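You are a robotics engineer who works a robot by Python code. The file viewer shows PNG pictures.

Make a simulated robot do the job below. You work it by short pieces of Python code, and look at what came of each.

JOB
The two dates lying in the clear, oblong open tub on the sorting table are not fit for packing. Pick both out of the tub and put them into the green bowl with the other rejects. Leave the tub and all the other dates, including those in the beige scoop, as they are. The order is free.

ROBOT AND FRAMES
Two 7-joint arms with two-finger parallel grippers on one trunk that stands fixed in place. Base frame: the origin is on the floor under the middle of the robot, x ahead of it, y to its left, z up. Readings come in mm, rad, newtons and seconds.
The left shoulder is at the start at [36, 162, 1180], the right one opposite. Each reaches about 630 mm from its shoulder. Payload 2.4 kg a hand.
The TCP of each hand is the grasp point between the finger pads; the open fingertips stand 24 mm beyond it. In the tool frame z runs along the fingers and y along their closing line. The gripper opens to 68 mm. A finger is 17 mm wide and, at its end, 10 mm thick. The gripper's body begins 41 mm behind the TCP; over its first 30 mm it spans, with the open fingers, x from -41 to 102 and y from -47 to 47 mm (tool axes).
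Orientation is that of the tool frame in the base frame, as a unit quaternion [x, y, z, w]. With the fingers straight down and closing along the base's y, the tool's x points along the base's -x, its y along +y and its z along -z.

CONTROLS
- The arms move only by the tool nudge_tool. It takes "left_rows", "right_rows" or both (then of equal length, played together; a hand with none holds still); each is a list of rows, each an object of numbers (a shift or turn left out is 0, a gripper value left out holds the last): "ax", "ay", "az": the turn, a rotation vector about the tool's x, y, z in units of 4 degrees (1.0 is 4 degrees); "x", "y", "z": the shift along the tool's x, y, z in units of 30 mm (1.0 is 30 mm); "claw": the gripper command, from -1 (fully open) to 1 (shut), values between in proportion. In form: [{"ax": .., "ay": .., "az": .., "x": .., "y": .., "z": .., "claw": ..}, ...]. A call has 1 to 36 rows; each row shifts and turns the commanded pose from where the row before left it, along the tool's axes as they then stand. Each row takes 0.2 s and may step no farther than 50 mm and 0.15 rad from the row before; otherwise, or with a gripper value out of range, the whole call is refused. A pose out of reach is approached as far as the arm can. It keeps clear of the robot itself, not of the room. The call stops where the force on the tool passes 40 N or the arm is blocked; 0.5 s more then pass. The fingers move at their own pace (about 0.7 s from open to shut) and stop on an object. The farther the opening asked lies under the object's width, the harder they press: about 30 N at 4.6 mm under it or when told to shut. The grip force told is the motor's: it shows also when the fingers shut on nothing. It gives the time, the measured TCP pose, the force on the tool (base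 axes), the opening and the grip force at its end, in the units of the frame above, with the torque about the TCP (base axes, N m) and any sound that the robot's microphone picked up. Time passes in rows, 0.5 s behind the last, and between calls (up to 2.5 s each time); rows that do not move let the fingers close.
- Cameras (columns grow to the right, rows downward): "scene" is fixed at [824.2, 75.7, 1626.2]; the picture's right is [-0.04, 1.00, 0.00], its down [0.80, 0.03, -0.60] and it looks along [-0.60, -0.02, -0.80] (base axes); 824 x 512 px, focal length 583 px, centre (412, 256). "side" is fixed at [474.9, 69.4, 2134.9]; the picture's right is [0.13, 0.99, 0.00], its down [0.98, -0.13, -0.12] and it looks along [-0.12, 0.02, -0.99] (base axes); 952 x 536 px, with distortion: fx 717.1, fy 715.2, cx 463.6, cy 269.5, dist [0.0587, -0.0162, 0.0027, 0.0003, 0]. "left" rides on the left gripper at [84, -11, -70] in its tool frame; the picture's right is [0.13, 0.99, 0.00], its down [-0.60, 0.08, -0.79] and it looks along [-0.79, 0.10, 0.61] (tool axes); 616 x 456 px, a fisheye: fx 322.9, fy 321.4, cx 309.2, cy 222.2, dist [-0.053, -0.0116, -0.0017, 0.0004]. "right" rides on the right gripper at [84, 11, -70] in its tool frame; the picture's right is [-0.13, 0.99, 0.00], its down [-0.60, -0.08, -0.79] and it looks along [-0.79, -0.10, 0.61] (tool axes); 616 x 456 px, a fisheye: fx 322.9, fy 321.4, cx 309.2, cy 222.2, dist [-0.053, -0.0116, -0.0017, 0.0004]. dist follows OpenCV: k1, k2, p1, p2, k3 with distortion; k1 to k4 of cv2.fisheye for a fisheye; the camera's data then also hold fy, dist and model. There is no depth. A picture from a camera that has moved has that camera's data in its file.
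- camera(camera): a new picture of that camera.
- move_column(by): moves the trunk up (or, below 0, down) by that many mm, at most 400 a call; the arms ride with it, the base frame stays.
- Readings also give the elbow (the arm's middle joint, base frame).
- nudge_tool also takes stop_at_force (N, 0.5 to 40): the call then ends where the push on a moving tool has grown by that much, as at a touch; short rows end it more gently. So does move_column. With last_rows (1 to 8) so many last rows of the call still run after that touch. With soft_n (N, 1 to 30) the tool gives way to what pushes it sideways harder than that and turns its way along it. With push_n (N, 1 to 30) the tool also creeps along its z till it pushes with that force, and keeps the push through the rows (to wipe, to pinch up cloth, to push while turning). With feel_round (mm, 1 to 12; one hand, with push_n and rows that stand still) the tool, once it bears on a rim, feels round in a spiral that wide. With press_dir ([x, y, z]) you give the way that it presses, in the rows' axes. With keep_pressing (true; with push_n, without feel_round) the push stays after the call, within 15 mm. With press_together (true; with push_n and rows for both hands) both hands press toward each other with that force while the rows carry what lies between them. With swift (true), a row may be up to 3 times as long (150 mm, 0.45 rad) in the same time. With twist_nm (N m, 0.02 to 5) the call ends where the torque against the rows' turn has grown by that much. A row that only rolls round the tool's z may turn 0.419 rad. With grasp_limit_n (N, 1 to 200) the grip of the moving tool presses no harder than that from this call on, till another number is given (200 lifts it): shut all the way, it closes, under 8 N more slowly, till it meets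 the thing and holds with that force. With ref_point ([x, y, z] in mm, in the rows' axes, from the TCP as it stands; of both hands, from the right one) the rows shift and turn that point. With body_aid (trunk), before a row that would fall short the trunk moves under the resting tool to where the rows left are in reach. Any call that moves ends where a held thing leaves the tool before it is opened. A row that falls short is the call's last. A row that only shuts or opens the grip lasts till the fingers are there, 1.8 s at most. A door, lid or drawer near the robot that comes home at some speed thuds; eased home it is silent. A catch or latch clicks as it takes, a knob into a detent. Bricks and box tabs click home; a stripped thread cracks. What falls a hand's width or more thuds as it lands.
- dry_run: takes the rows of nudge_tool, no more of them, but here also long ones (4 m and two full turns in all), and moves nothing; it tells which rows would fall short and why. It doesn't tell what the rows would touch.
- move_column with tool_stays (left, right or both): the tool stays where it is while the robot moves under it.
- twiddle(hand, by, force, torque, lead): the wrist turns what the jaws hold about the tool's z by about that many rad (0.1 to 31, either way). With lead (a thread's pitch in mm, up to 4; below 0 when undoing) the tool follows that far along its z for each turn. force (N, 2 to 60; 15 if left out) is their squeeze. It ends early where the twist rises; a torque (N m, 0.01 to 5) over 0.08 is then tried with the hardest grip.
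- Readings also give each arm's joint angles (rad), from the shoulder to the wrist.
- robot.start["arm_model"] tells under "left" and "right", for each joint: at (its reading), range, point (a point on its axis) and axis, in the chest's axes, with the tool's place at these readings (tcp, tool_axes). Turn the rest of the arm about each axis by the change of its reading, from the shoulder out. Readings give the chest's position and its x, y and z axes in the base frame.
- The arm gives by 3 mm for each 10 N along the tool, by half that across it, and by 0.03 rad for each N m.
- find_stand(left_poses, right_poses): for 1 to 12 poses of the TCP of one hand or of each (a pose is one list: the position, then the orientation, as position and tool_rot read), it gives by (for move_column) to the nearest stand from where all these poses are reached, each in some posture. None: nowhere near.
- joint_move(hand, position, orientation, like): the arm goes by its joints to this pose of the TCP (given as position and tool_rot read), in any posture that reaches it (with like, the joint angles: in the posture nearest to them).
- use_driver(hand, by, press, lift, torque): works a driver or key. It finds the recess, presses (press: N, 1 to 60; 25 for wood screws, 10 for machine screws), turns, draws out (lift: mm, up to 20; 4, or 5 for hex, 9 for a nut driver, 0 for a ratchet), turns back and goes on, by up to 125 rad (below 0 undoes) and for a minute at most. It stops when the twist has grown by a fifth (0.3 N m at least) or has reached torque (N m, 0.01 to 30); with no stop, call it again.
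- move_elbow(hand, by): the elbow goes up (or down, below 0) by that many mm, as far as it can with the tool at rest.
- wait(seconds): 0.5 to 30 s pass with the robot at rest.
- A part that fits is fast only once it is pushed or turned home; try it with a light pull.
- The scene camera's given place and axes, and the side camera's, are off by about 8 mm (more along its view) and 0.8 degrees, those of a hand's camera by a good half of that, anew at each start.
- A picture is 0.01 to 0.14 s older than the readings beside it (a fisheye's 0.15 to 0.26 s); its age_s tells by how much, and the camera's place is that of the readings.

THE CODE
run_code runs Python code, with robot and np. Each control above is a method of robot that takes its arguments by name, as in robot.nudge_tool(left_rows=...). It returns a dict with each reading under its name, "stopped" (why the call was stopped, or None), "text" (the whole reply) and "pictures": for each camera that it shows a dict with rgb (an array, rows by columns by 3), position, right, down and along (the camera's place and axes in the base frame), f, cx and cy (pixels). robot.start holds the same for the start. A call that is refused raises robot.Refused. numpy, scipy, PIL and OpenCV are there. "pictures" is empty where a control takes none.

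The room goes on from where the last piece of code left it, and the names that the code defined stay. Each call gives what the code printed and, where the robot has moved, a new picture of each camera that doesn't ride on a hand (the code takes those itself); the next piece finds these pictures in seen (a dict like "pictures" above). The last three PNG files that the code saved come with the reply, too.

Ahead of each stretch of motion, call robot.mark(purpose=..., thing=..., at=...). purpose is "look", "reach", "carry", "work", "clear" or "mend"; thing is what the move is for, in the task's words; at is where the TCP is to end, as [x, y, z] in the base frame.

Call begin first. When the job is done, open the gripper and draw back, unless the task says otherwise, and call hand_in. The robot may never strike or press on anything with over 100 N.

Request:
begin()

```text
The code runs in /workdir/runs/start0.
t: 0.0
left_position: [361.9, 227.2, 1191.4]
left_tool_rot: [0.0, 1.0, 0.0, 0.0]
left_wrist_force: [-0.2, -0.2, -0.6]
left_torque: [0.0, 0.03, 0.03]
left_opening: 68.0
left_finger_force: 0.0
left_joint angles: [2.103, 0.892, -1.497, 1.51, 1.855, -2.014, 0.693]
left_elbow: [190.4, 334.6, 1258.0]
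right_position: [415.6, -128.0, 1227.0]
right_tool_rot: [-0.001, 1.0, -0.001, 0.0]
right_wrist_force: [0.1, -0.1, -0.4]
right_torque: [0.03, -0.03, 0.0]
right_opening: 67.9
right_finger_force: 0.0
right_joint angles: [2.149, 0.386, -1.539, 0.972, 1.854, -2.012, 0.656]
right_elbow: [237.5, -228.4, 1294.5]
trunk travel left (down, up): [-394.0, 456.0]
chest position: [21.9, 0.8, 1180.0]
chest axes: [[0.9975, -0.0001, -0.0711], [0.0, 1.0, -0.0008], [0.0711, 0.0008, 0.9975]]
at 0 s; pictures: scene, side
```

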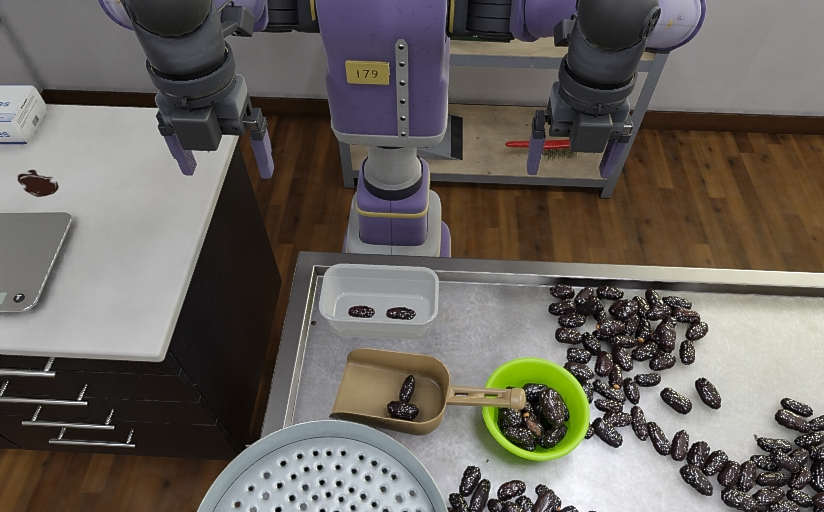

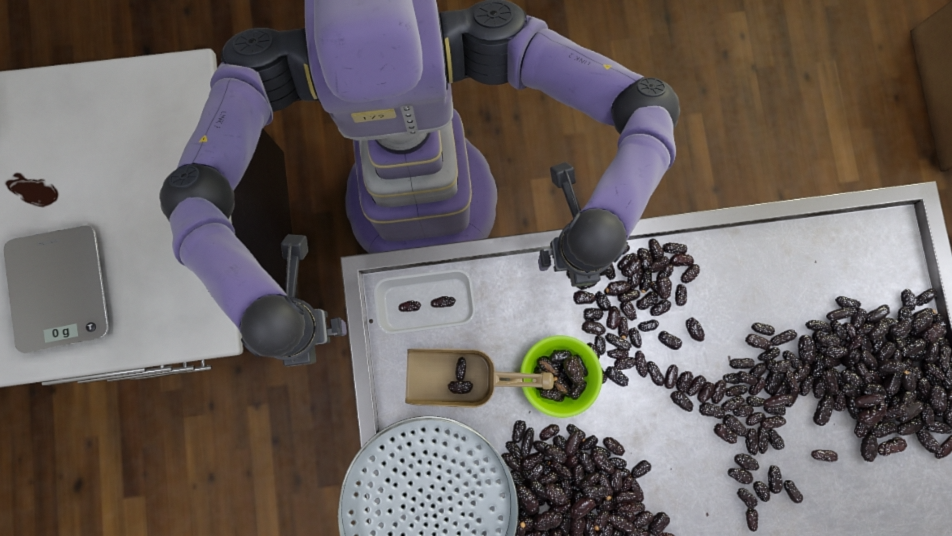

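```python
from PIL import Image
import cv2
print(robot.start.keys())
P=robot.start['pictures']
for k,v in P.items(): print(k,{a:b for a,b in v.items() if a!='rgb'})
def crop(p,box,s,name):
    im=Image.fromarray(p['rgb']).crop(box); im=im.resize((im.width*s,im.height*s),Image.LANCZOS); im.save(name)
crop(P['scene'],(300,240,620,480),4,'a.png')
crop(P['side'],(340,240,640,440),4,'b.png')
r=robot.camera(camera='right'); 
print(r['text'])
Image.fromarray(r['pictures']['right']['rgb']).save('c.png')
print(robot.start['arm_model'])
```

```text
dict_keys(['stopped', 'text', 't', 'left_position', 'left_tool_rot', 'left_wrist_force', 'left_torque', 'left_opening', 'left_finger_force', 'left_joint angles', 'left_elbow', 'right_position', 'right_tool_rot', 'right_wrist_force', 'right_torque', 'right_opening', 'right_finger_force', 'right_joint angles', 'right_elbow', 'trunk travel left (down, up)', 'chest position', 'chest axes', 'pictures', 'arm_model'])
scene {'position': array([ 824.2,   75.7, 1626.2]), 'right': array([-0.0394,  0.9992,  0.    ]), 'down': array([ 0.7957,  0.0314, -0.6049]), 'along': array([-0.6044, -0.0238, -0.7963]), 'f': 582.8, 'cx': 412.0, 'cy': 256.0, 'age_s': 0.114}
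right {'position': array([ 331.6, -115.6, 1296.7]), 'right': array([ 0.1294,  0.9916, -0.0032]), 'down': array([ 0.6048, -0.0763,  0.7927]), 'along': array([ 0.7858, -0.1045, -0.6096]), 'f': 322.9, 'cx': 309.2, 'cy': 222.2, 'fy': 321.4, 'dist': array([-0.053 , -0.0116, -0.0017,  0.0004]), 'model': 'fisheye', 'age_s': 0.19}
left {'position': array([ 277. ,  215.4, 1263.2]), 'right': array([-1.285e-01,  9.917e-01,  1.000e-04]), 'down': array([0.6044, 0.0782, 0.7929]), 'along': array([ 0.7863,  0.102 , -0.6094]), 'f': 322.9, 'cx': 309.2, 'cy': 222.2, 'fy': 321.4, 'dist': array([-0.053 , -0.0116, -0.0017,  0.0004]), 'model': 'fisheye', 'age_s': 0.193}
side {'position': array([ 474.9,   69.4, 2134.9]), 'right': array([0.1262, 0.992 , 0.    ]), 'down': array([ 0.9843, -0.1253, -0.1246]), 'along': array([-0.1236,  0.0157, -0.9922]), 'f': 717.1, 'cx': 463.6, 'cy': 269.5, 'fy': 715.2, 'dist': array([ 0.0587, -0.0162,  0.0027,  0.0003,  0.    ]), 'model': 'radial', 'age_s': 0.121}
taken
{'left': {'at': [2.1033, 0.89117, -1.49802, 1.50988, 1.85563, -2.01359, 0.69342], 'range': [[-1.15192, 2.96706], [-0.40143, 2.56563], [-2.56563, 2.56563], [0.03491, 2.51327], [-2.86234, 2.86234], [-2.00713, 2.00713], [-3.00197, 3.00197]], 'point': [[13.9, 100.2, 0.1], [13.9, 161.3, 0.2], [52.6, 217.1, 23.3], [159.5, 330.9, 89.3], [219.3, 311.3, 130.8], [318.5, 224.4, 202.6], [322.6, 224.5, 147.7]], 'axis': [[0.0001, -1.0, -0.0008], [-0.5121, -0.0007, 0.8589], [-0.5398, -0.7776, -0.3225], [0.5593, -0.045, -0.8277], [-0.6608, 0.5787, -0.478], [-0.6376, -0.7688, -0.0494], [-0.0748, -0.0021, 0.9972]], 'slides': [False, False, False, False, False, False, False], 'tcp': [330.9, 224.8, 37.0], 'tool_axes': [[-0.9972, 0.0004, -0.0748], [0.0002, 1.0, 0.0021], [0.0748, 0.0021, -0.9972]]}, 'right': {'at': [2.1478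, 0.38554, -1.54008, 0.97162, 1.85389, -2.01202, 0.65642], 'range': [[-1.15192, 2.96706], [-0.40143, 2.56563], [-2.56563, 2.56563], [0.03491, 2.51327], [-2.86234, 2.86234], [-2.00713, 2.00713], [-3.00197, 3.00197]], 'point': [[13.9, -102.0, 0.0], [13.9, -163.2, -0.1], [69.4, -190.2, 36.5], [206.8, -229.0, 127.8], [267.3, -211.8, 169.3], [369.7, -128.8, 241.3], [373.8, -128.8, 186.5]], 'axis': [[0.0001, -1.0, -0.0008], [0.5499, 0.0007, -0.8352], [0.7739, -0.3765, 0.5092], [-0.5593, -0.0292, 0.8285], [0.6818, 0.5523, 0.4797], [0.609, -0.7918, 0.0461], [0.0754, -0.0001, -0.9972]], 'slides': [False, False, False, False, False, False, False], 'tcp': [382.2, -128.9, 75.8], 'tool_axes': [[-0.9972, -0.0005, -0.0754], [-0.0005, 1.0, -0.0002], [0.0754, -0.0001, -0.9972]]}}
at 0 s; pictures: a.png, b.png, c.png
```

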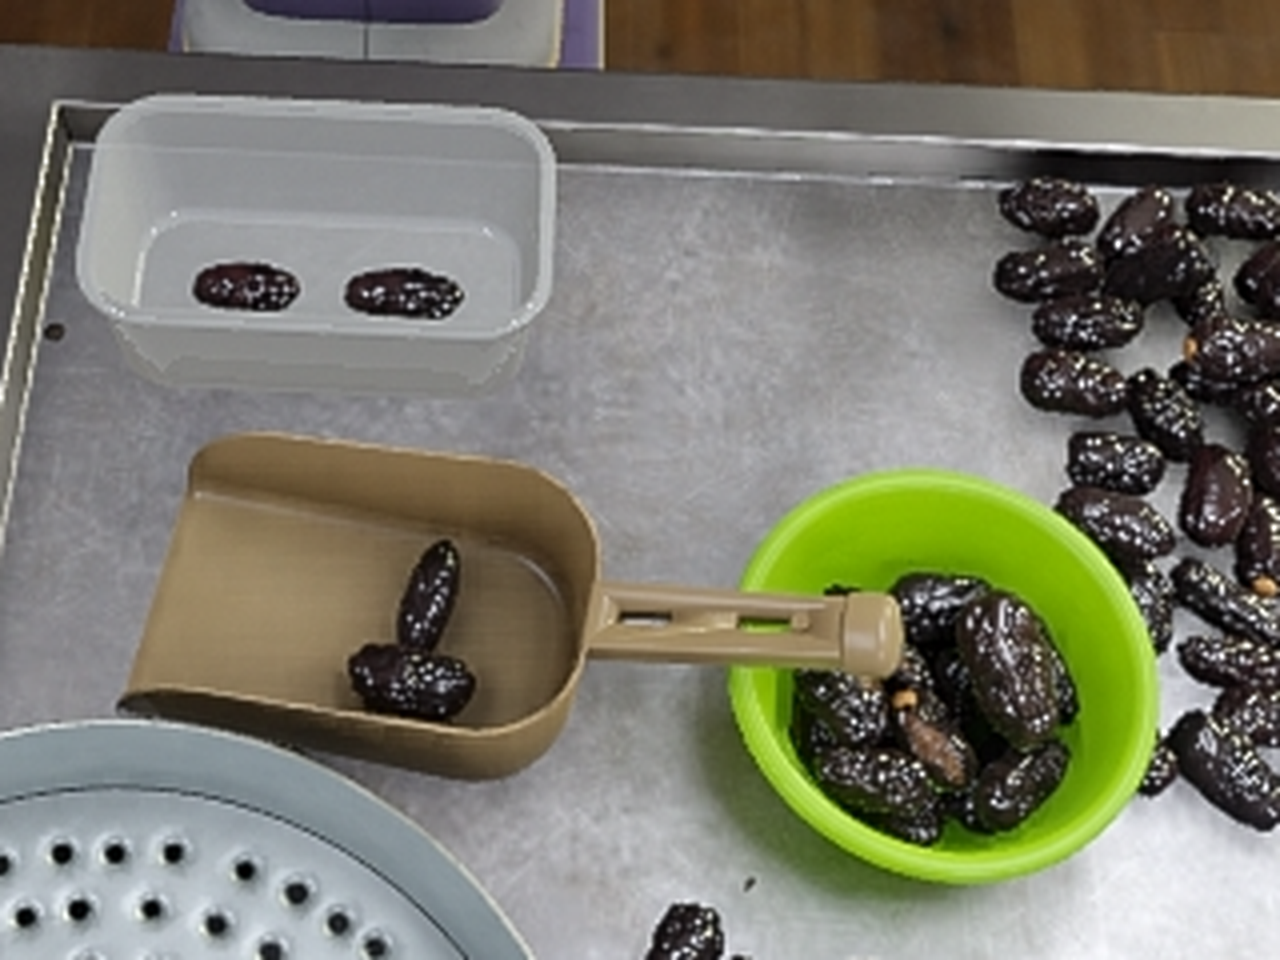

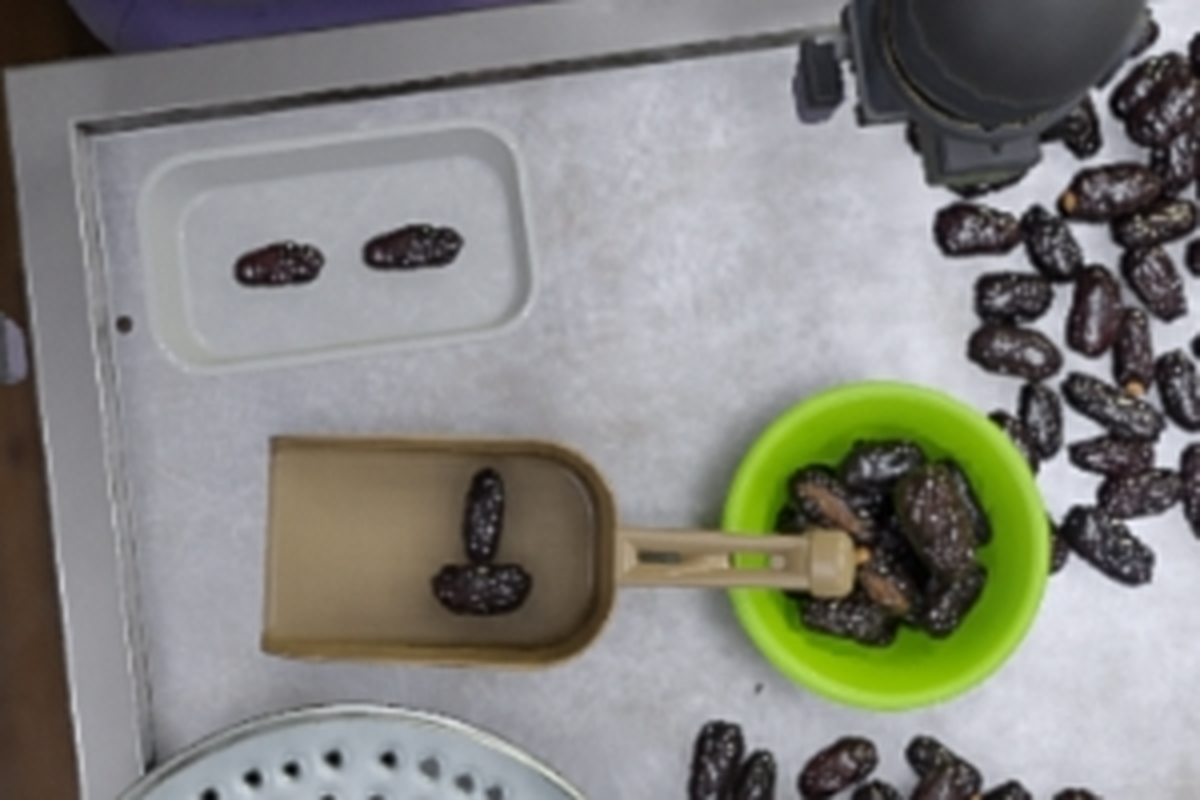

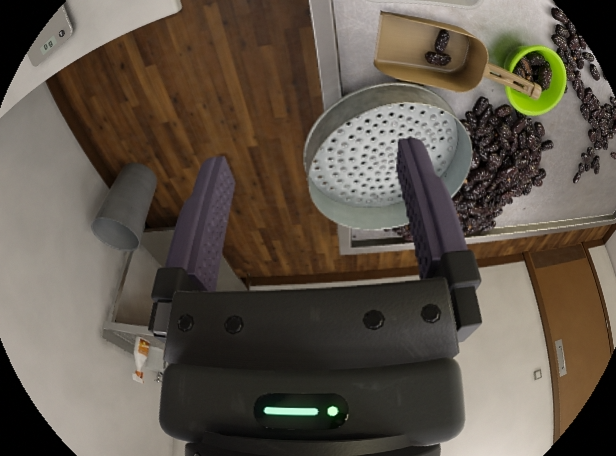

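```python
from scipy.spatial.transform import Rotation as Rot
def ray(p,u,v):
    K=np.array([[p['f'],0,p['cx']],[0,p.get('fy',p['f']),p['cy']],[0,0,1.]])
    pt=np.array([[[u,v]]],float)
    m=p.get('model')
    if m=='fisheye': n=cv2.fisheye.undistortPoints(pt,K,np.array(p['dist'],float))[0,0]
    elif m=='radial': n=cv2.undistortPoints(pt,K,np.array(p['dist'],float))[0,0]
    else: n=[(u-p['cx'])/p['f'],(v-p['cy'])/p['f']]
    d=n[0]*np.array(p['right'])+n[1]*np.array(p['down'])+np.array(p['along'])
    return np.array(p['position'],float),d/np.linalg.norm(d)
def proj(p,X):
    X=np.atleast_2d(np.array(X,float))-p['position']
    c=np.stack([X@p['right'],X@p['down'],X@p['along']],1)
    K=np.array([[p['f'],0,p['cx']],[0,p.get('fy',p['f']),p['cy']],[0,0,1.]])
    m=p.get('model')
    if m=='fisheye': return cv2.fisheye.projectPoints(c[None],np.zeros(3),np.zeros(3),K,np.array(p['dist'],float))[0][0]
    return cv2.projectPoints(c,np.zeros(3),np.zeros(3),K,np.array(p.get('dist',np.zeros(5)),float))[0][:,0]
def tri(*rs):
    A=np.zeros((3,3));b=np.zeros(3)
    for o,d in rs:
        M=np.eye(3)-np.outer(d,d);A+=M;b+=M@o
    X=np.linalg.solve(A,b)
    return X.round(1),[round(float(np.linalg.norm(np.cross(X-o,d))),1) for o,d in rs]
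def onz(p,u,v,z):
    o,d=ray(p,u,v); return (o+d*(z-o[2])/d[2]).round(1)
sc=lambda x,y:ray(P['scene'],300+(x+.5)/4-.5,240+(y+.5)/4-.5)
sd=lambda x,y:ray(P['side'],340+(x+.5)/4-.5,240+(y+.5)/4-.5)
for n,a,b in [('d1',(246,286),(279,264)),('d2',(404,292),(413,247)),('spot',(55,331),(124,324)),('speck',(749,884),(758,687)),('scoopd1',(429,595),(484,515)),('scoopd2',(411,683),(482,589)),('handle end',(873,630),(830,562)),('bowl rim',(944,676),(886,546)),('scoop corner',(120,706),(263,650)),('table in corner',(54,102),(76,122)),('tub rim',(316,215),(337,247))]:
    print(n,tri(sc(*a),sd(*b)))
Image.fromarray(P['left']['rgb']).resize((1232,912),Image.LANCZOS).save('a.png')
crop(P['right'],(300,0,616,240),4,'b.png')
crop(P['scene'],(100,0,724,240),2,'c.png')
```

```text
d1 (array([371.2, -14.8, 891. ]), [2.5, 2.5])
d2 (array([371. ,  43.7, 890.1]), [2.6, 2.6])
spot (array([388. , -84.9, 882.5]), [2.1, 2.1])
speck (array([576.9, 166.4, 869.8]), [4.0, 4.0])
scoopd1 (array([489.4,  59. , 888.2]), [3.4, 3.4])
scoopd2 (array([520.5,  54.3, 887.4]), [3.3, 3.3])
handle end (array([524.5, 197. , 951.2]), [3.0, 3.0])
bowl rim (array([522.4, 225.5, 912.9]), [3.0, 3.0])
scoop corner (array([534.1, -40.7, 892.8]), [2.8, 2.8])
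table in corner (array([300.4, -93.9, 905.4]), [2.9, 2.9])
tub rim (array([371.2,  13.3, 940. ]), [2.5, 2.5])
at 0 s; pictures: a.png, b.png, c.png
```

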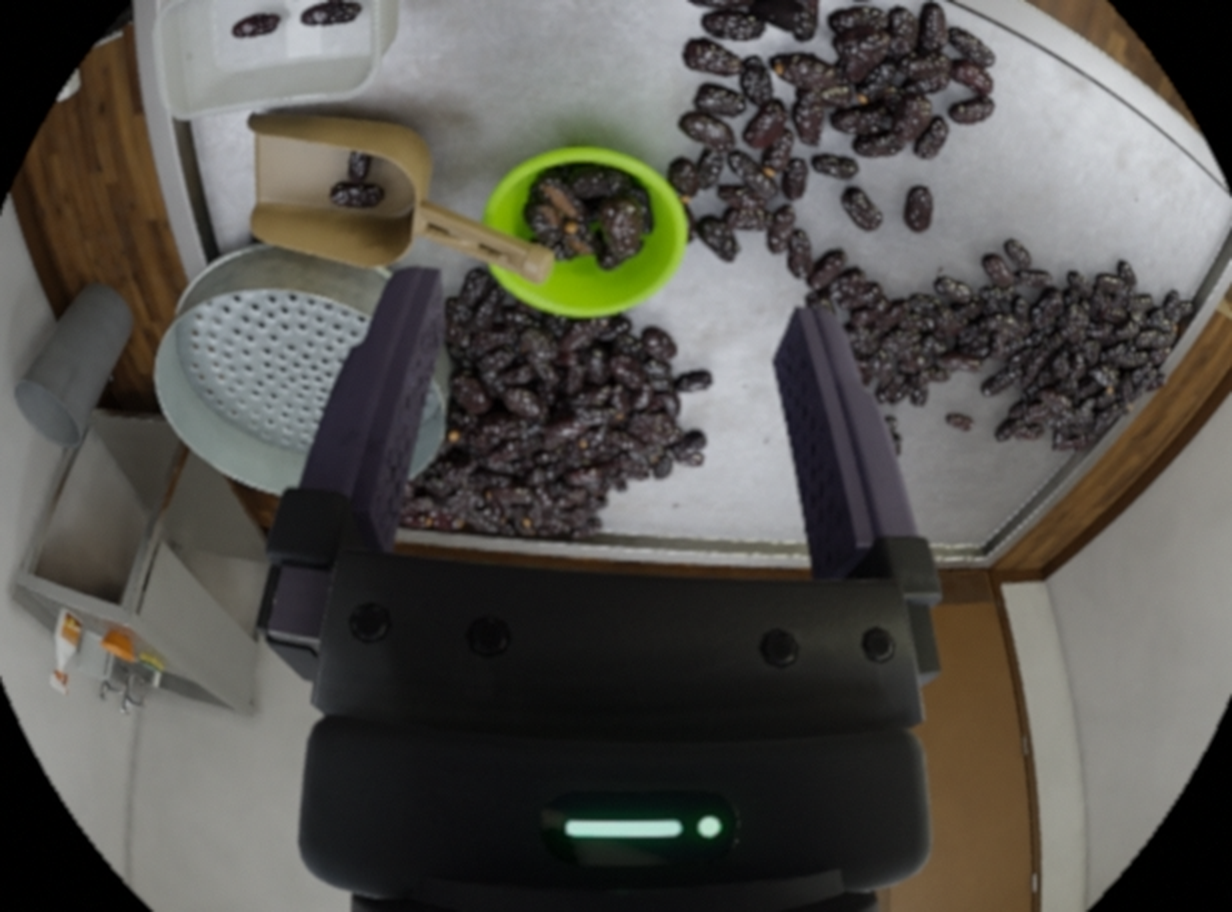

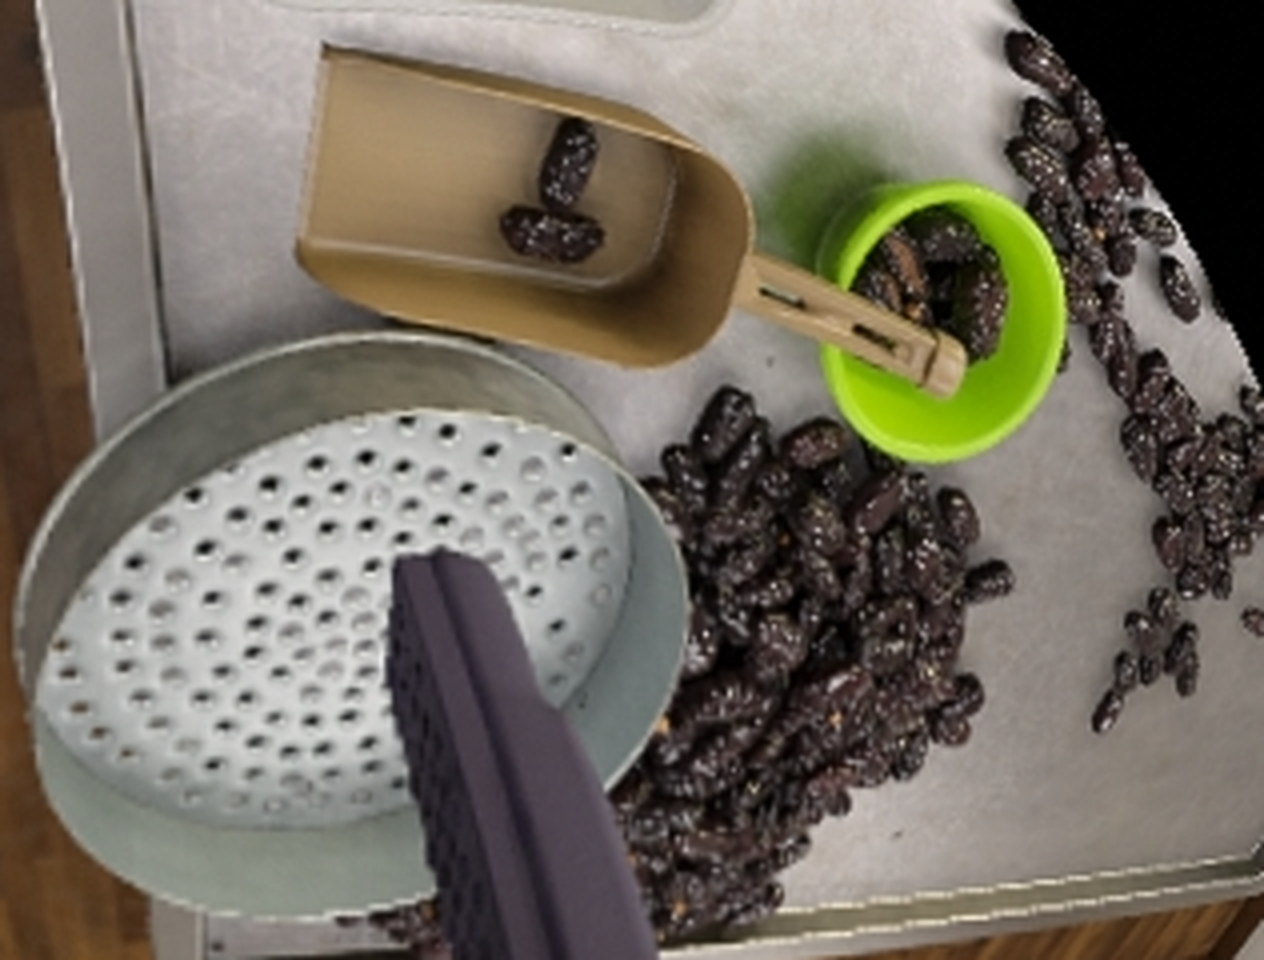

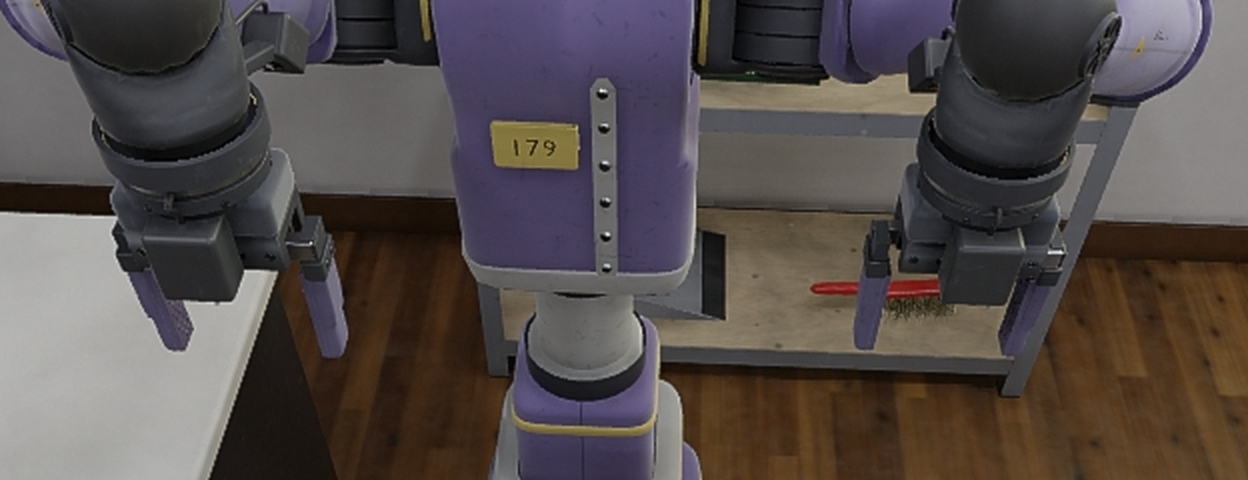

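```python
from scipy.optimize import least_squares
SC=lambda x,y:(300+(x+.5)/4-.5,240+(y+.5)/4-.5)
SD=lambda x,y:(340+(x+.5)/4-.5,240+(y+.5)/4-.5)
LF=lambda x,y:((x+.5)/2-.5,(y+.5)/2-.5)
RT=lambda x,y:(300+(x+.5)/4-.5,(y+.5)/4-.5)
obs={
'd1':dict(scene=SC(246,286),side=SD(279,264),left=LF(256,25)),
'd2':dict(scene=SC(404,292),side=SD(413,247),left=LF(331,12)),
'sd2':dict(scene=SC(411,683),side=SD(482,589),left=LF(357,194),right=RT(552,234)),
'sd1':dict(scene=SC(429,597),side=SD(484,515),right=RT(569,162)),
'speck':dict(scene=SC(749,884),side=SD(758,687),right=RT(771,360)),
'spot':dict(scene=SC(55,331),side=SD(124,324)),
'o1':dict(scene=SC(904,699),side=SD(862,555),left=LF(571,228)),
'o2':dict(scene=SC(1190,347),side=SD(1068,203),left=LF(779,68)),
'o3':dict(scene=SC(1264,586),side=SD(1135,388),left=LF(769,173),right=RT(1099,233)),
'i1':dict(scene=(676,400),side=(670,340),left=LF(862,208)),
'i2':dict(scene=(708,392),side=(694,329),left=LF(919,207)),
'i3':dict(side=(824,455),left=LF(958,421)),
'hend':dict(scene=SC(873,632),side=SD(830,562),left=LF(537,264),right=RT(943,366)),
'bowl':dict(scene=SC(944,676),side=SD(886,546),left=LF(586,232),right=RT(943,322)),
}
known={'lf-':([361.9,227.2-39,1191.4-24],dict(scene=(100+865/2,345/2))),'lf+':([361.9,227.2+39,1191.4-24],dict(scene=(100+1012/2,350/2))),
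'rf-':([415.6,-128-39,1227-24],dict(scene=(100+176/2,345/2))),'rf+':([415.6,-128+39,1227-24],dict(scene=(100+333/2,352/2)))}
for k,(X,o) in known.items(): print(k,proj(P['scene'],X),o)
def adj(p,v):
    q=dict(p);R=Rot.from_rotvec(v[3:6])
    q['position']=np.array(p['position'])+v[:3]
    for a in('right','down','along'):q[a]=R.apply(np.array(p[a]))
    return q
cams=['scene','side','left','right'];names=list(obs)
X0=np.array([tri(*[ray(P[c],*uv) for c,uv in obs[n].items()])[0] for n in names])
def res(v):
    C={c:adj(P[c],v[6*i:6*i+6]) for i,c in enumerate(cams)}
    X=v[24:].reshape(-1,3);r=[]
    for i,c in enumerate(cams):
        s=1 if i<2 else .55
        r+=list(v[6*i:6*i+3]/(5*s))+list(v[6*i+3:6*i+6]/(.009*s))
    for n,x in zip(names,X):
        for c,uv in obs[n].items(): r+=list((proj(C[c],x)[0]-uv)/(1.5 if n in('bowl','hend') else .6))
    for k,(x,o) in known.items():
        for c,uv in o.items(): r+=list((proj(C[c],x)[0]-uv)/1.2)
    z=dict(zip(names,X[:,2]))
    r+=[(z['speck']-z['spot'])/1.5]+[(z[k]-z['speck']-11)/2.5 for k in('i1','i2','i3','d1','d2')]
    return np.array(r)
s=least_squares(res,np.r_[np.zeros(24),X0.ravel()],x_scale='jac',loss='soft_l1')
print(s.cost,s.x[:24].reshape(4,6).round(4))
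C={c:adj(P[c],s.x[6*i:6*i+6]) for i,c in enumerate(cams)}
for n,x in zip(names,s.x[24:].reshape(-1,3)): print(n,x.round(1),{c:(proj(C[c],x)[0]-uv).round(1).tolist() for c,uv in obs[n].items()})
crop(P['scene'],(310,250,450,350),9,'a.png')
crop(P['side'],(365,260,485,345),10,'b.png')
crop(P['left'],(60,0,220,80),8,'c.png')
```

```text
lf- [[530.56488286 177.22141412]] {'scene': (532.5, 172.5)}
lf+ [[601.85591953 179.22251354]] {'scene': (606.0, 175.0)}
rf- [[188.25288027 180.15155764]] {'scene': (188.0, 172.5)}
rf+ [[264.81151862 182.34011062]] {'scene': (266.5, 176.0)}
10.348771382370625 [[-3.9219e+00 -4.4700e-02 -2.2027e+00  3.5000e-03 -1.1700e-02  7.6000e-03]
 [ 3.1780e-01 -1.3366e+00  1.5378e+00 -4.3000e-03  2.7000e-03 -5.3000e-03]
 [-8.9240e-01 -1.1201e+00  3.0448e+00  1.1000e-03 -1.2000e-03  5.0000e-04]
 [-8.5300e-01 -9.1240e-01  1.1509e+00  2.2000e-03  1.1000e-03 -8.0000e-04]]
d1 [365.1 -20.5 863.2] {'scene': [0.2, 0.2], 'side': [0.0, 0.1], 'left': [-0.3, -0.3]}
d2 [365.1  39.5 863.4] {'scene': [0.2, 0.3], 'side': [-0.0, -0.1], 'left': [-0.2, -0.1]}
sd2 [517.9  50.3 862.6] {'scene': [-0.2, -0.1], 'side': [-0.0, -0.1], 'left': [0.4, 0.3], 'right': [-0.0, -0.1]}
sd1 [486.5  55.3 862.6] {'scene': [0.2, -0.1], 'side': [-0.0, 0.0], 'right': [-0.2, 0.1]}
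speck [576.5 164.8 851.4] {'scene': [0.1, -0.1], 'side': [0.1, 0.1], 'right': [-0.3, -0.0]}
spot [381.2 -93.  851.4] {'scene': [-0.1, 0.1], 'side': [0.1, -0.1]}
o1 [524.9 213.6 886.5] {'scene': [0.3, -0.2], 'side': [-0.4, 0.5], 'left': [0.0, -0.2]}
o2 [383.8 328.  879.4] {'scene': [-0.1, 0.1], 'side': [0.3, -0.8], 'left': [-0.2, 0.2]}
o3 [469.2 345.9 864. ] {'scene': [0.2, 0.0], 'side': [-0.3, 0.4], 'left': [-0.1, -0.7], 'right': [0.5, 0.2]}
i1 [484.5 426.6 861.4] {'scene': [0.1, -0.0], 'side': [-0.2, -0.1], 'left': [0.0, 0.2]}
i2 [470.7 472.9 861.6] {'scene': [-0.4, 0.0], 'side': [0.8, -0.3], 'left': [-0.2, 0.3]}
i3 [709.3 649.1 861.4] {'side': [-0.2, 0.1], 'left': [0.5, 0.2]}
hend [523.5 195.1 935.3] {'scene': [-0.7, 0.0], 'side': [0.0, 0.1], 'left': [0.5, 0.2], 'right': [0.2, -0.2]}
bowl [521.3 224.1 896.5] {'scene': [-0.6, 0.4], 'side': [0.1, -0.0], 'left': [0.0, 0.3], 'right': [1.0, -0.7]}
at 0 s; pictures: a.png, b.png, c.png
```

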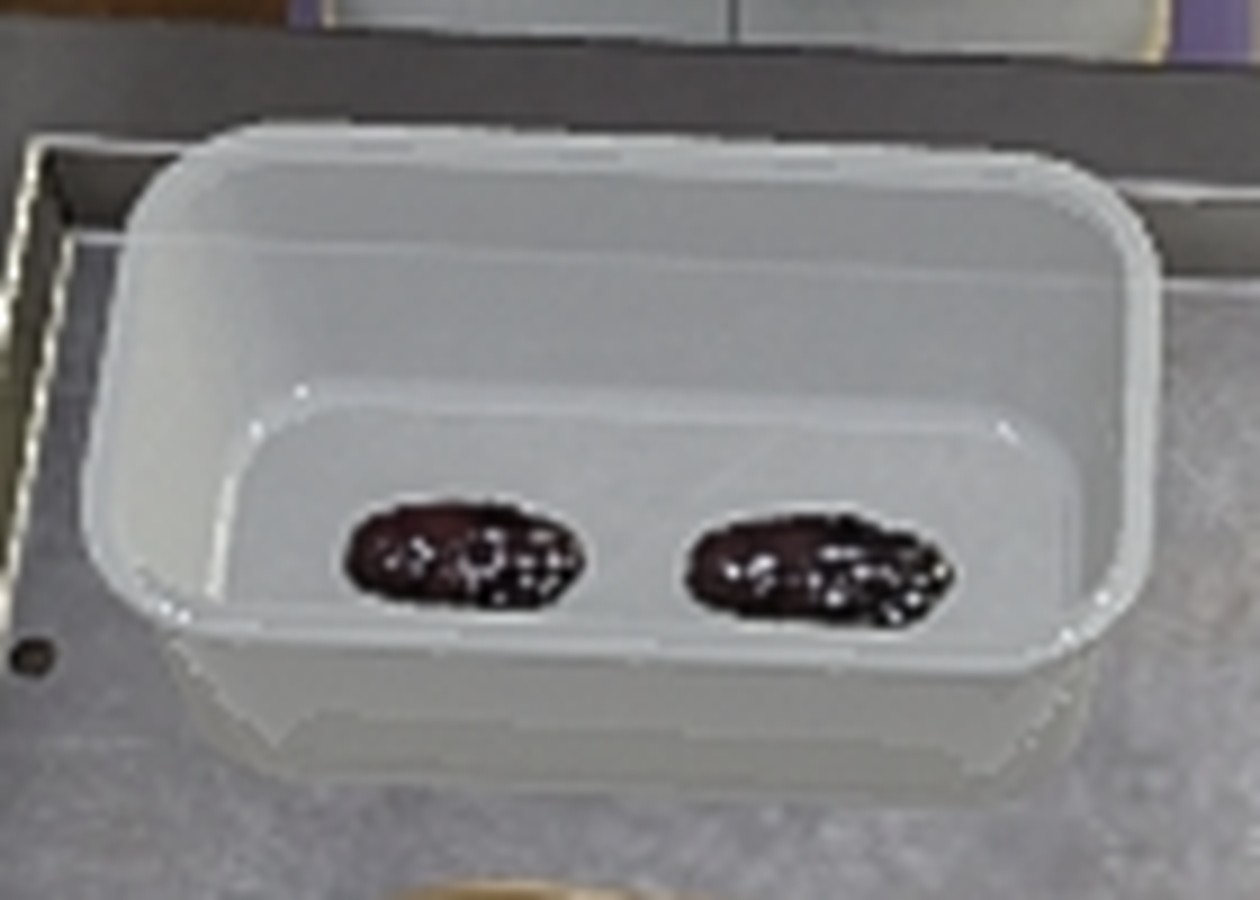

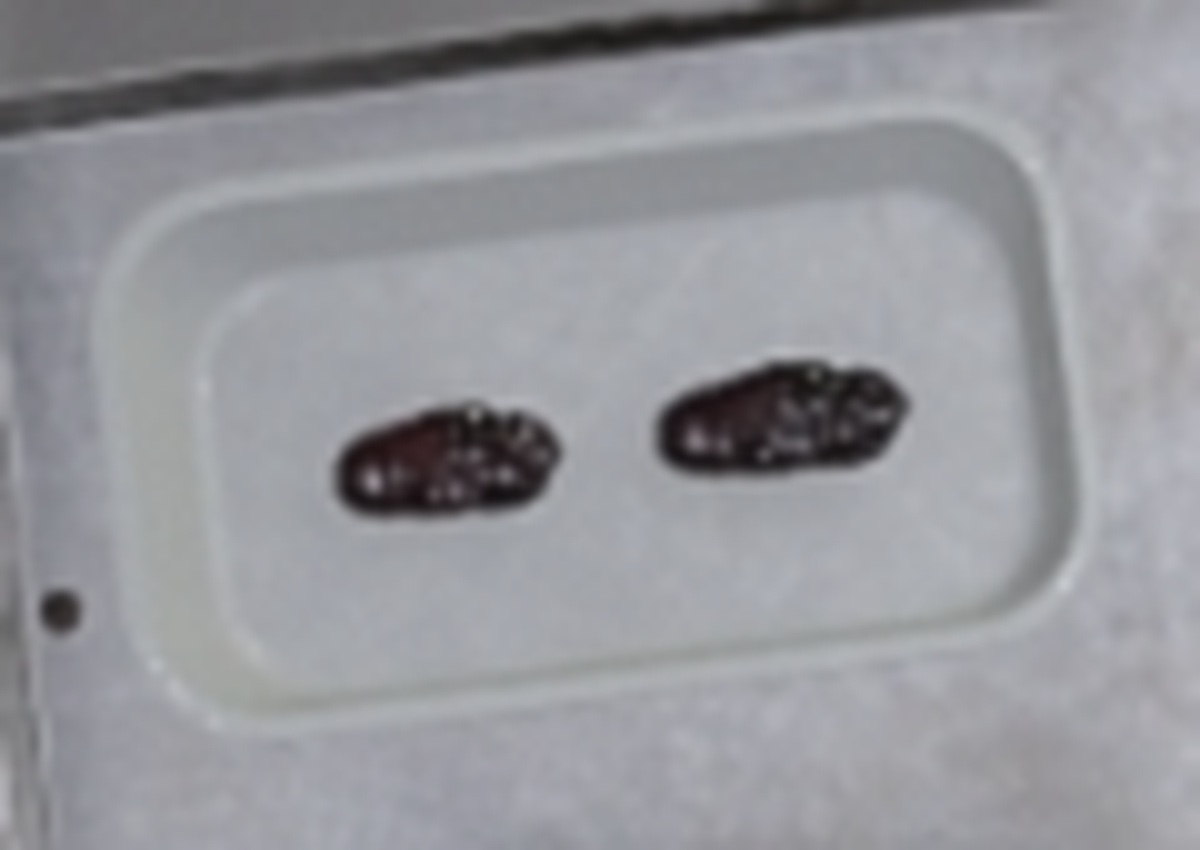

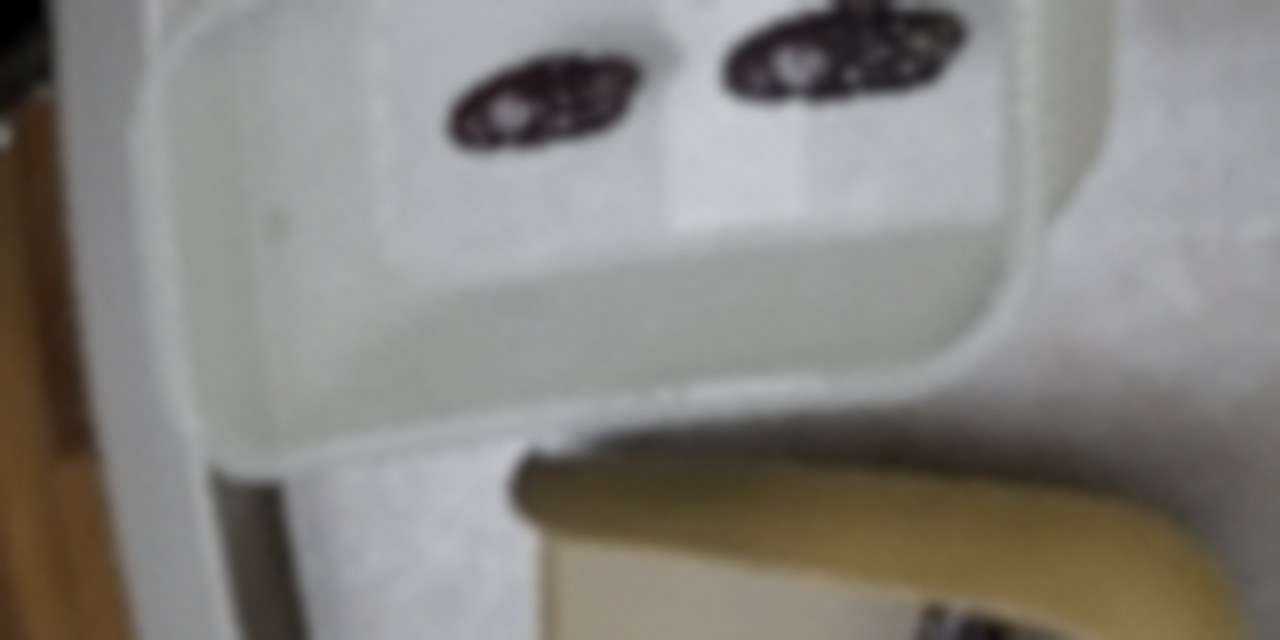

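```python
A_=lambda x,y:(310+(x+.5)/9-.5,250+(y+.5)/9-.5)
B_=lambda x,y:(365+(x+.5)/10-.5,260+(y+.5)/10-.5)
C_=lambda x,y:(60+(x+.5)/8-.5,(y+.5)/8-.5)
rim={'scene':[A_(*p) for p in [(300,121),(600,133),(1000,150),(1110,187),(1161,280),(1158,450),(1152,570),(1100,640),(1000,674),(640,660),(270,643),(130,600),(82,500),(100,370),(125,230),(180,155)]],
'side':[B_(*p) for p in [(230,180),(550,140),(900,98),(1010,130),(1062,230),(1085,400),(1098,520),(1065,600),(980,643),(600,695),(280,736),(175,700),(120,600),(92,330),(130,230)]],
'left':[C_(*p) for p in [(250,480),(500,440),(700,415),(900,398),(1000,345),(1040,220),(1040,60),(165,380),(135,150)]]}
def sdf(p,v):
    cx,cy,a,hx,hy,r,z=v
    q=(p[:2]-[cx,cy]);q=np.array([np.cos(a)*q[0]+np.sin(a)*q[1],-np.sin(a)*q[0]+np.cos(a)*q[1]])
    d=np.abs(q)-[hx-r,hy-r]
    return np.linalg.norm(np.maximum(d,0))+min(max(d),0)-r
def onz(p,u,v,z):
    o,d=ray(p,u,v); return (o+d*(z-o[2])/d[2])
f=least_squares(lambda v:[sdf(onz(C[c],*uv,v[6]),v) for c in rim for uv in rim[c]],[365,10,0,45,85,20,915])
print(f.x.round(2),np.abs(f.fun).max())
for n,pts in [('d1',[(333,478),(563,450),(450,405),(460,516)]),('d2',[(655,438),(910,403),(785,362),(795,474)])]:
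    print(n,[onz(C['side'],*B_(*p),863).round(1) for p in pts])
br={'scene':[SC(*p) for p in [(915,468),(1158,700),(965,884),(729,680),(790,520),(1090,545),(1110,820),(800,810)]],
'side':[SD(*p) for p in [(886,381),(1050,546),(886,711),(722,520),(770,430),(1002,430),(1002,662),(770,662)]],
'left':[LF(*p) for p in [(580,147),(688,228),(585,317),(484,225)]],
'right':[RT(*p) for p in [(950,180),(1066,310),(935,463),(821,380)]]}
g=least_squares(lambda v:[np.linalg.norm(onz(C[c],*uv,v[2])[:2]-v[:2])-v[3] for c in br for uv in br[c]],[520,224,900,70])
print(g.x.round(1),g.fun.round(1))
print('big date',tri(ray(C['scene'],*SC(1005,665)),ray(C['side'],*SD(935,520)),ray(C['left'],*LF(622,232)),ray(C['right'],*RT(980,315))))
for n,p in [('top date',(882,462)),('ul',(828,500)),('handle tip',(855,562)),('hcorner',(850,530)),('r',(965,500)),('lr',(952,602))]: print(n,onz(C['side'],*SD(*p),935 if n[0]=='h' else 885).round(1))
```

```text
[365.03   9.26  -0.    48.71  84.    25.44 917.59] 1.6818269673738975
d1 [array([365.2, -41.2, 863. ]), array([ 3.656e+02, -1.000e-01,  8.630e+02]), array([355., -19., 863.]), array([374.9, -19.7, 863. ])]
d2 [array([365.7,  16.4, 863. ]), array([365.5,  62.2, 863. ]), array([355.3,  41.1, 863. ]), array([375.3,  40.3, 863. ])]
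[520.8 222.5 904.9  69.4] [ 1.  -0.5  0.2 -0.4 -1.8 -0.2 -1.4 -1.  -0.  -0.1 -0.8  0.4 -1.1  0.6
 -1.5  0.   1.1  0.7  2.1 -2.   0.4  0.1  0.4  3.7]
big date (array([515.8, 246. , 896. ]), [0.7, 2.6, 3.0, 2.2])
top date [486.1 228.9 885. ]
ul [499.2 203.4 885. ]
handle tip [524.7 205.3 935. ]
hcorner [511.6 205.2 935. ]
r [506.8 261.8 885. ]
lr [548.8 249.6 885. ]
at 0 s; pictures: none, as the robot has not moved
```

```python
from scipy.spatial.transform import Slerp
from scipy.interpolate import CubicSpline
RG=Rot.from_matrix(np.array([[0,1,0],[1,0,0],[0,0,-1.]]).T)  # tool x=+y, y=+x, z=-z
claw=lambda w:float(1-2*w/68)
def mkrows(p0,R0,ps,Rs,cl=None):
    rows=[];p=np.array(p0,float);R=R0
    for i,(q,S) in enumerate(zip(ps,Rs)):
        d=R.inv().apply(np.array(q)-p)/30;a=np.degrees((R.inv()*S).as_rotvec())/4
        r=dict(x=float(d[0]),y=float(d[1]),z=float(d[2]),ax=float(a[0]),ay=float(a[1]),az=float(a[2]))
        if cl is not None and cl[i] is not None:r['claw']=float(cl[i])
        rows.append(r);p=np.array(q,float);R=S
    return rows
def ease(n,k=.25):
    t=(np.arange(n)+.5)/n;v=np.minimum(1,np.minimum(t,1-t)/k);return np.cumsum(v)/v.sum()
def bez(pts,n,k=.25):
    from math import comb
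    pts=np.array(pts,float);m=len(pts)-1;t=np.linspace(0,1,400)
    c=sum(comb(m,i)*((1-t)**(m-i)*t**i)[:,None]*pts[i] for i in range(m+1))
    L=np.r_[0,np.cumsum(np.linalg.norm(np.diff(c,axis=0),axis=1))]
    e=ease(n,k)*L[-1]
    return np.stack([np.interp(e,L,c[:,j]) for j in range(3)],1)
def pose(r): return np.array(r['left_position'],float),Rot.from_quat(r['left_tool_rot'])
p0,R0=pose(robot.start)
n=15
goal=[365,39.5,965]
ps=bez([p0,[365,39.5,1090],goal],n)
Rs=Slerp([0,1],Rot.concatenate([R0,RG]))(np.clip(ease(n,.2),0,1))
rows=mkrows(p0,R0,ps,Rs,[None]*4+[claw(38)]*(n-4))
print(robot.dry_run(left_rows=rows)['text'])
more=[[365,39.5,881],[365,39.5,990],[490,228,1000],[490,228,925],[490,228,1000],[365,-20.5,990],[365,-20.5,881],[365,-20.5,990],[555,225,1000],[555,225,920]]
print(robot.dry_run(left_rows=rows+mkrows(goal,RG,more,[RG]*len(more)))['text'])
```

```text
every row is in reach
left hand would fall short: row 24, 25 (row 24: the arm is stretched; short by 85.0 mm and 0.0 rad; no clear posture reaches the last pose from here; with body_aid the robot looks for a place from which the rows are in reach)
at 0 s; pictures: scene, side
```

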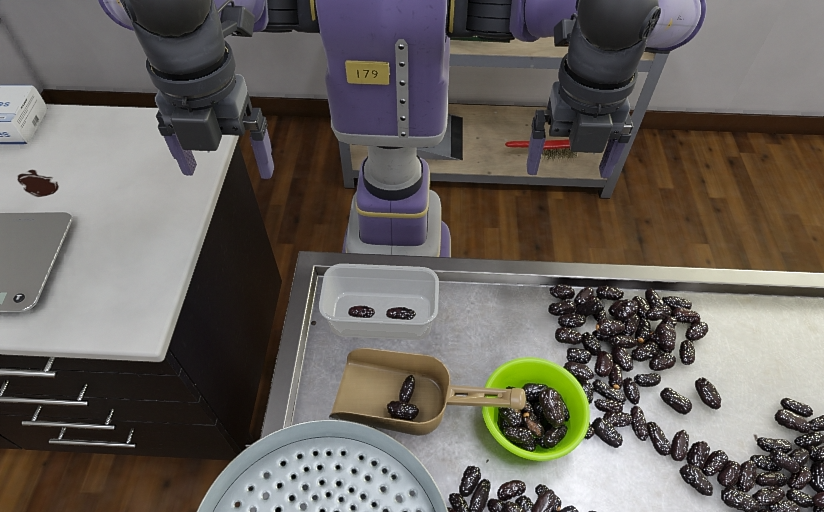

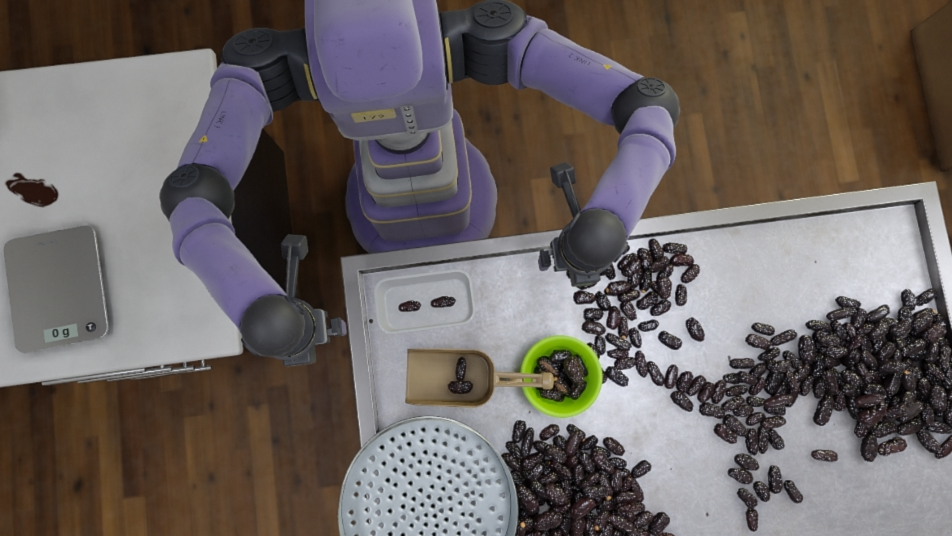

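```python
def avg(cam,n=5):
    ps=[robot.camera(camera=cam)['pictures'][cam] for _ in range(n)]
    p=dict(ps[-1]);p['rgb']=np.mean([q['rgb'].astype(float) for q in ps],0).round().astype(np.uint8);return p
def cropg(p,box,s,g=.6):
    a=(255*(p['rgb']/255.)**g).astype(np.uint8)
    im=Image.fromarray(a).crop(box);return im.resize((im.width*s,im.height*s),Image.BICUBIC)
W=Image.new('RGB',(1440,1440))
W.paste(cropg(avg('scene'),(476,350,596,470),6),(0,0))
W.paste(cropg(avg('side'),(516,331,606,421),8),(720,0))
W.paste(cropg(avg('left'),(233,56,353,176),6),(0,720))
W.paste(cropg(avg('right'),(495,40,575,120),9),(720,720))
W.save('a.png')
```

```text
at 0 s; pictures: a.png
```

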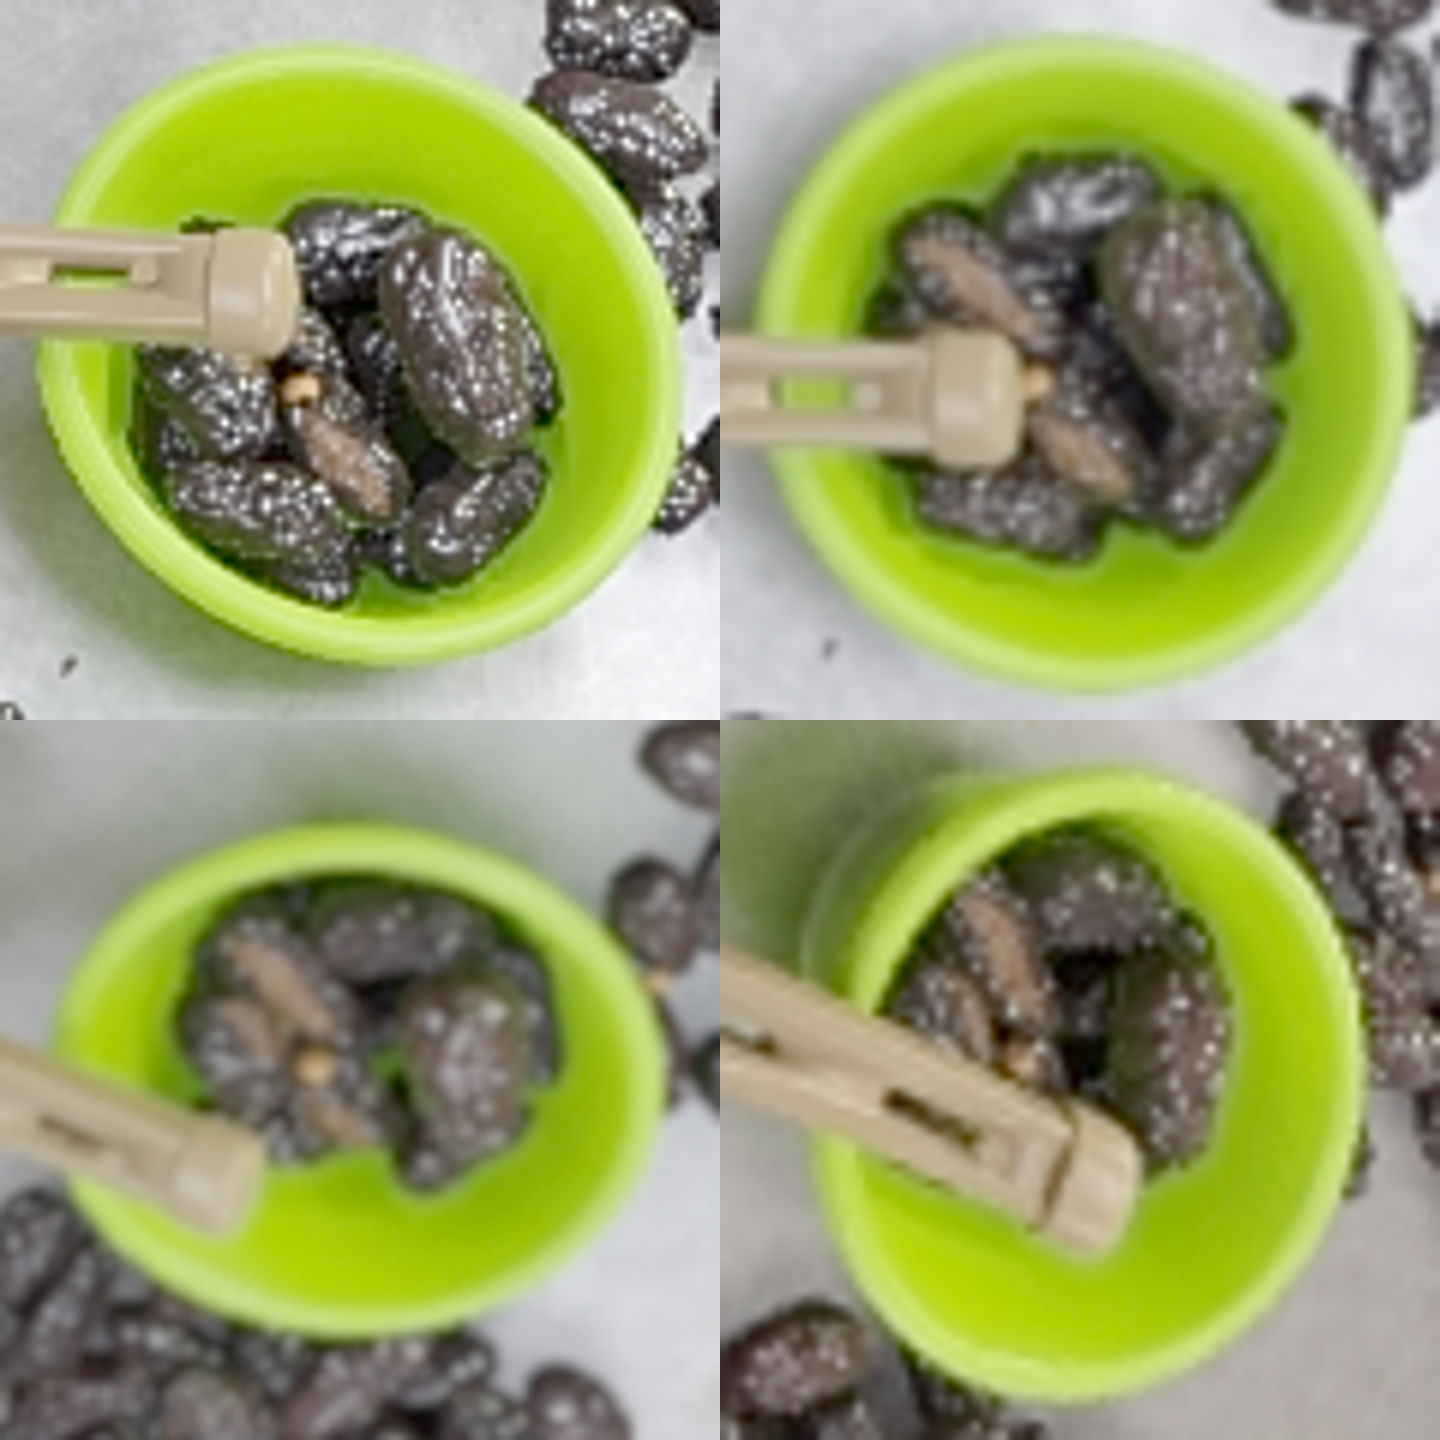

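```python
def WR(x,y):
    if x<720 and y<720:return ray(C['scene'],476+(x+.5)/6-.5,350+(y+.5)/6-.5)
    if y<720:return ray(C['side'],516+(x-720+.5)/8-.5,331+(y+.5)/8-.5)
    if x<720:return ray(C['left'],233+(x+.5)/6-.5,56+(y-720+.5)/6-.5)
    return ray(C['right'],495+(x-720+.5)/9-.5,40+(y-720+.5)/9-.5)
for n,pts in dict(top=[(355,240),(1078,200),(400,932),(1095,895)],big=[(455,345),(1185,310),(465,1065),(1172,1055)],ul=[(975,275),(275,980),(1005,945)],mid=[(345,450),(1090,440)],lr=[(478,518),(1220,475)],ll=[(255,510),(1010,510)]).items():
    print(n,tri(*[WR(*p) for p in pts]))
q=RG.as_quat().tolist()
for p in ([487,220,920],[487,220,980],[505,230,925],[520,230,925],[550,225,920]):
    print(p,robot.find_stand(left_poses=[p+q,[365,-20.5,881]+q])['text'])
```

```text
top (array([487.9, 228.8, 881.2]), [0.4, 1.3, 0.5, 1.4])
big (array([514.9, 246.9, 892.2]), [0.9, 2.0, 1.3, 0.5])
ul (array([500.5, 203.1, 887.4]), [1.5, 0.8, 0.7])
mid (array([537.7, 223.2, 884. ]), [0.8, 0.8])
lr (array([549. , 251.3, 877.9]), [0.1, 0.1])
ll (array([550.3, 204.1, 879.7]), [1.2, 1.2])
[487, 220, 920] by: -200.0
[487, 220, 980] by: None
[505, 230, 925] by: None
[520, 230, 925] by: None
[550, 225, 920] by: None
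at 0 s; pictures: scene, side
```

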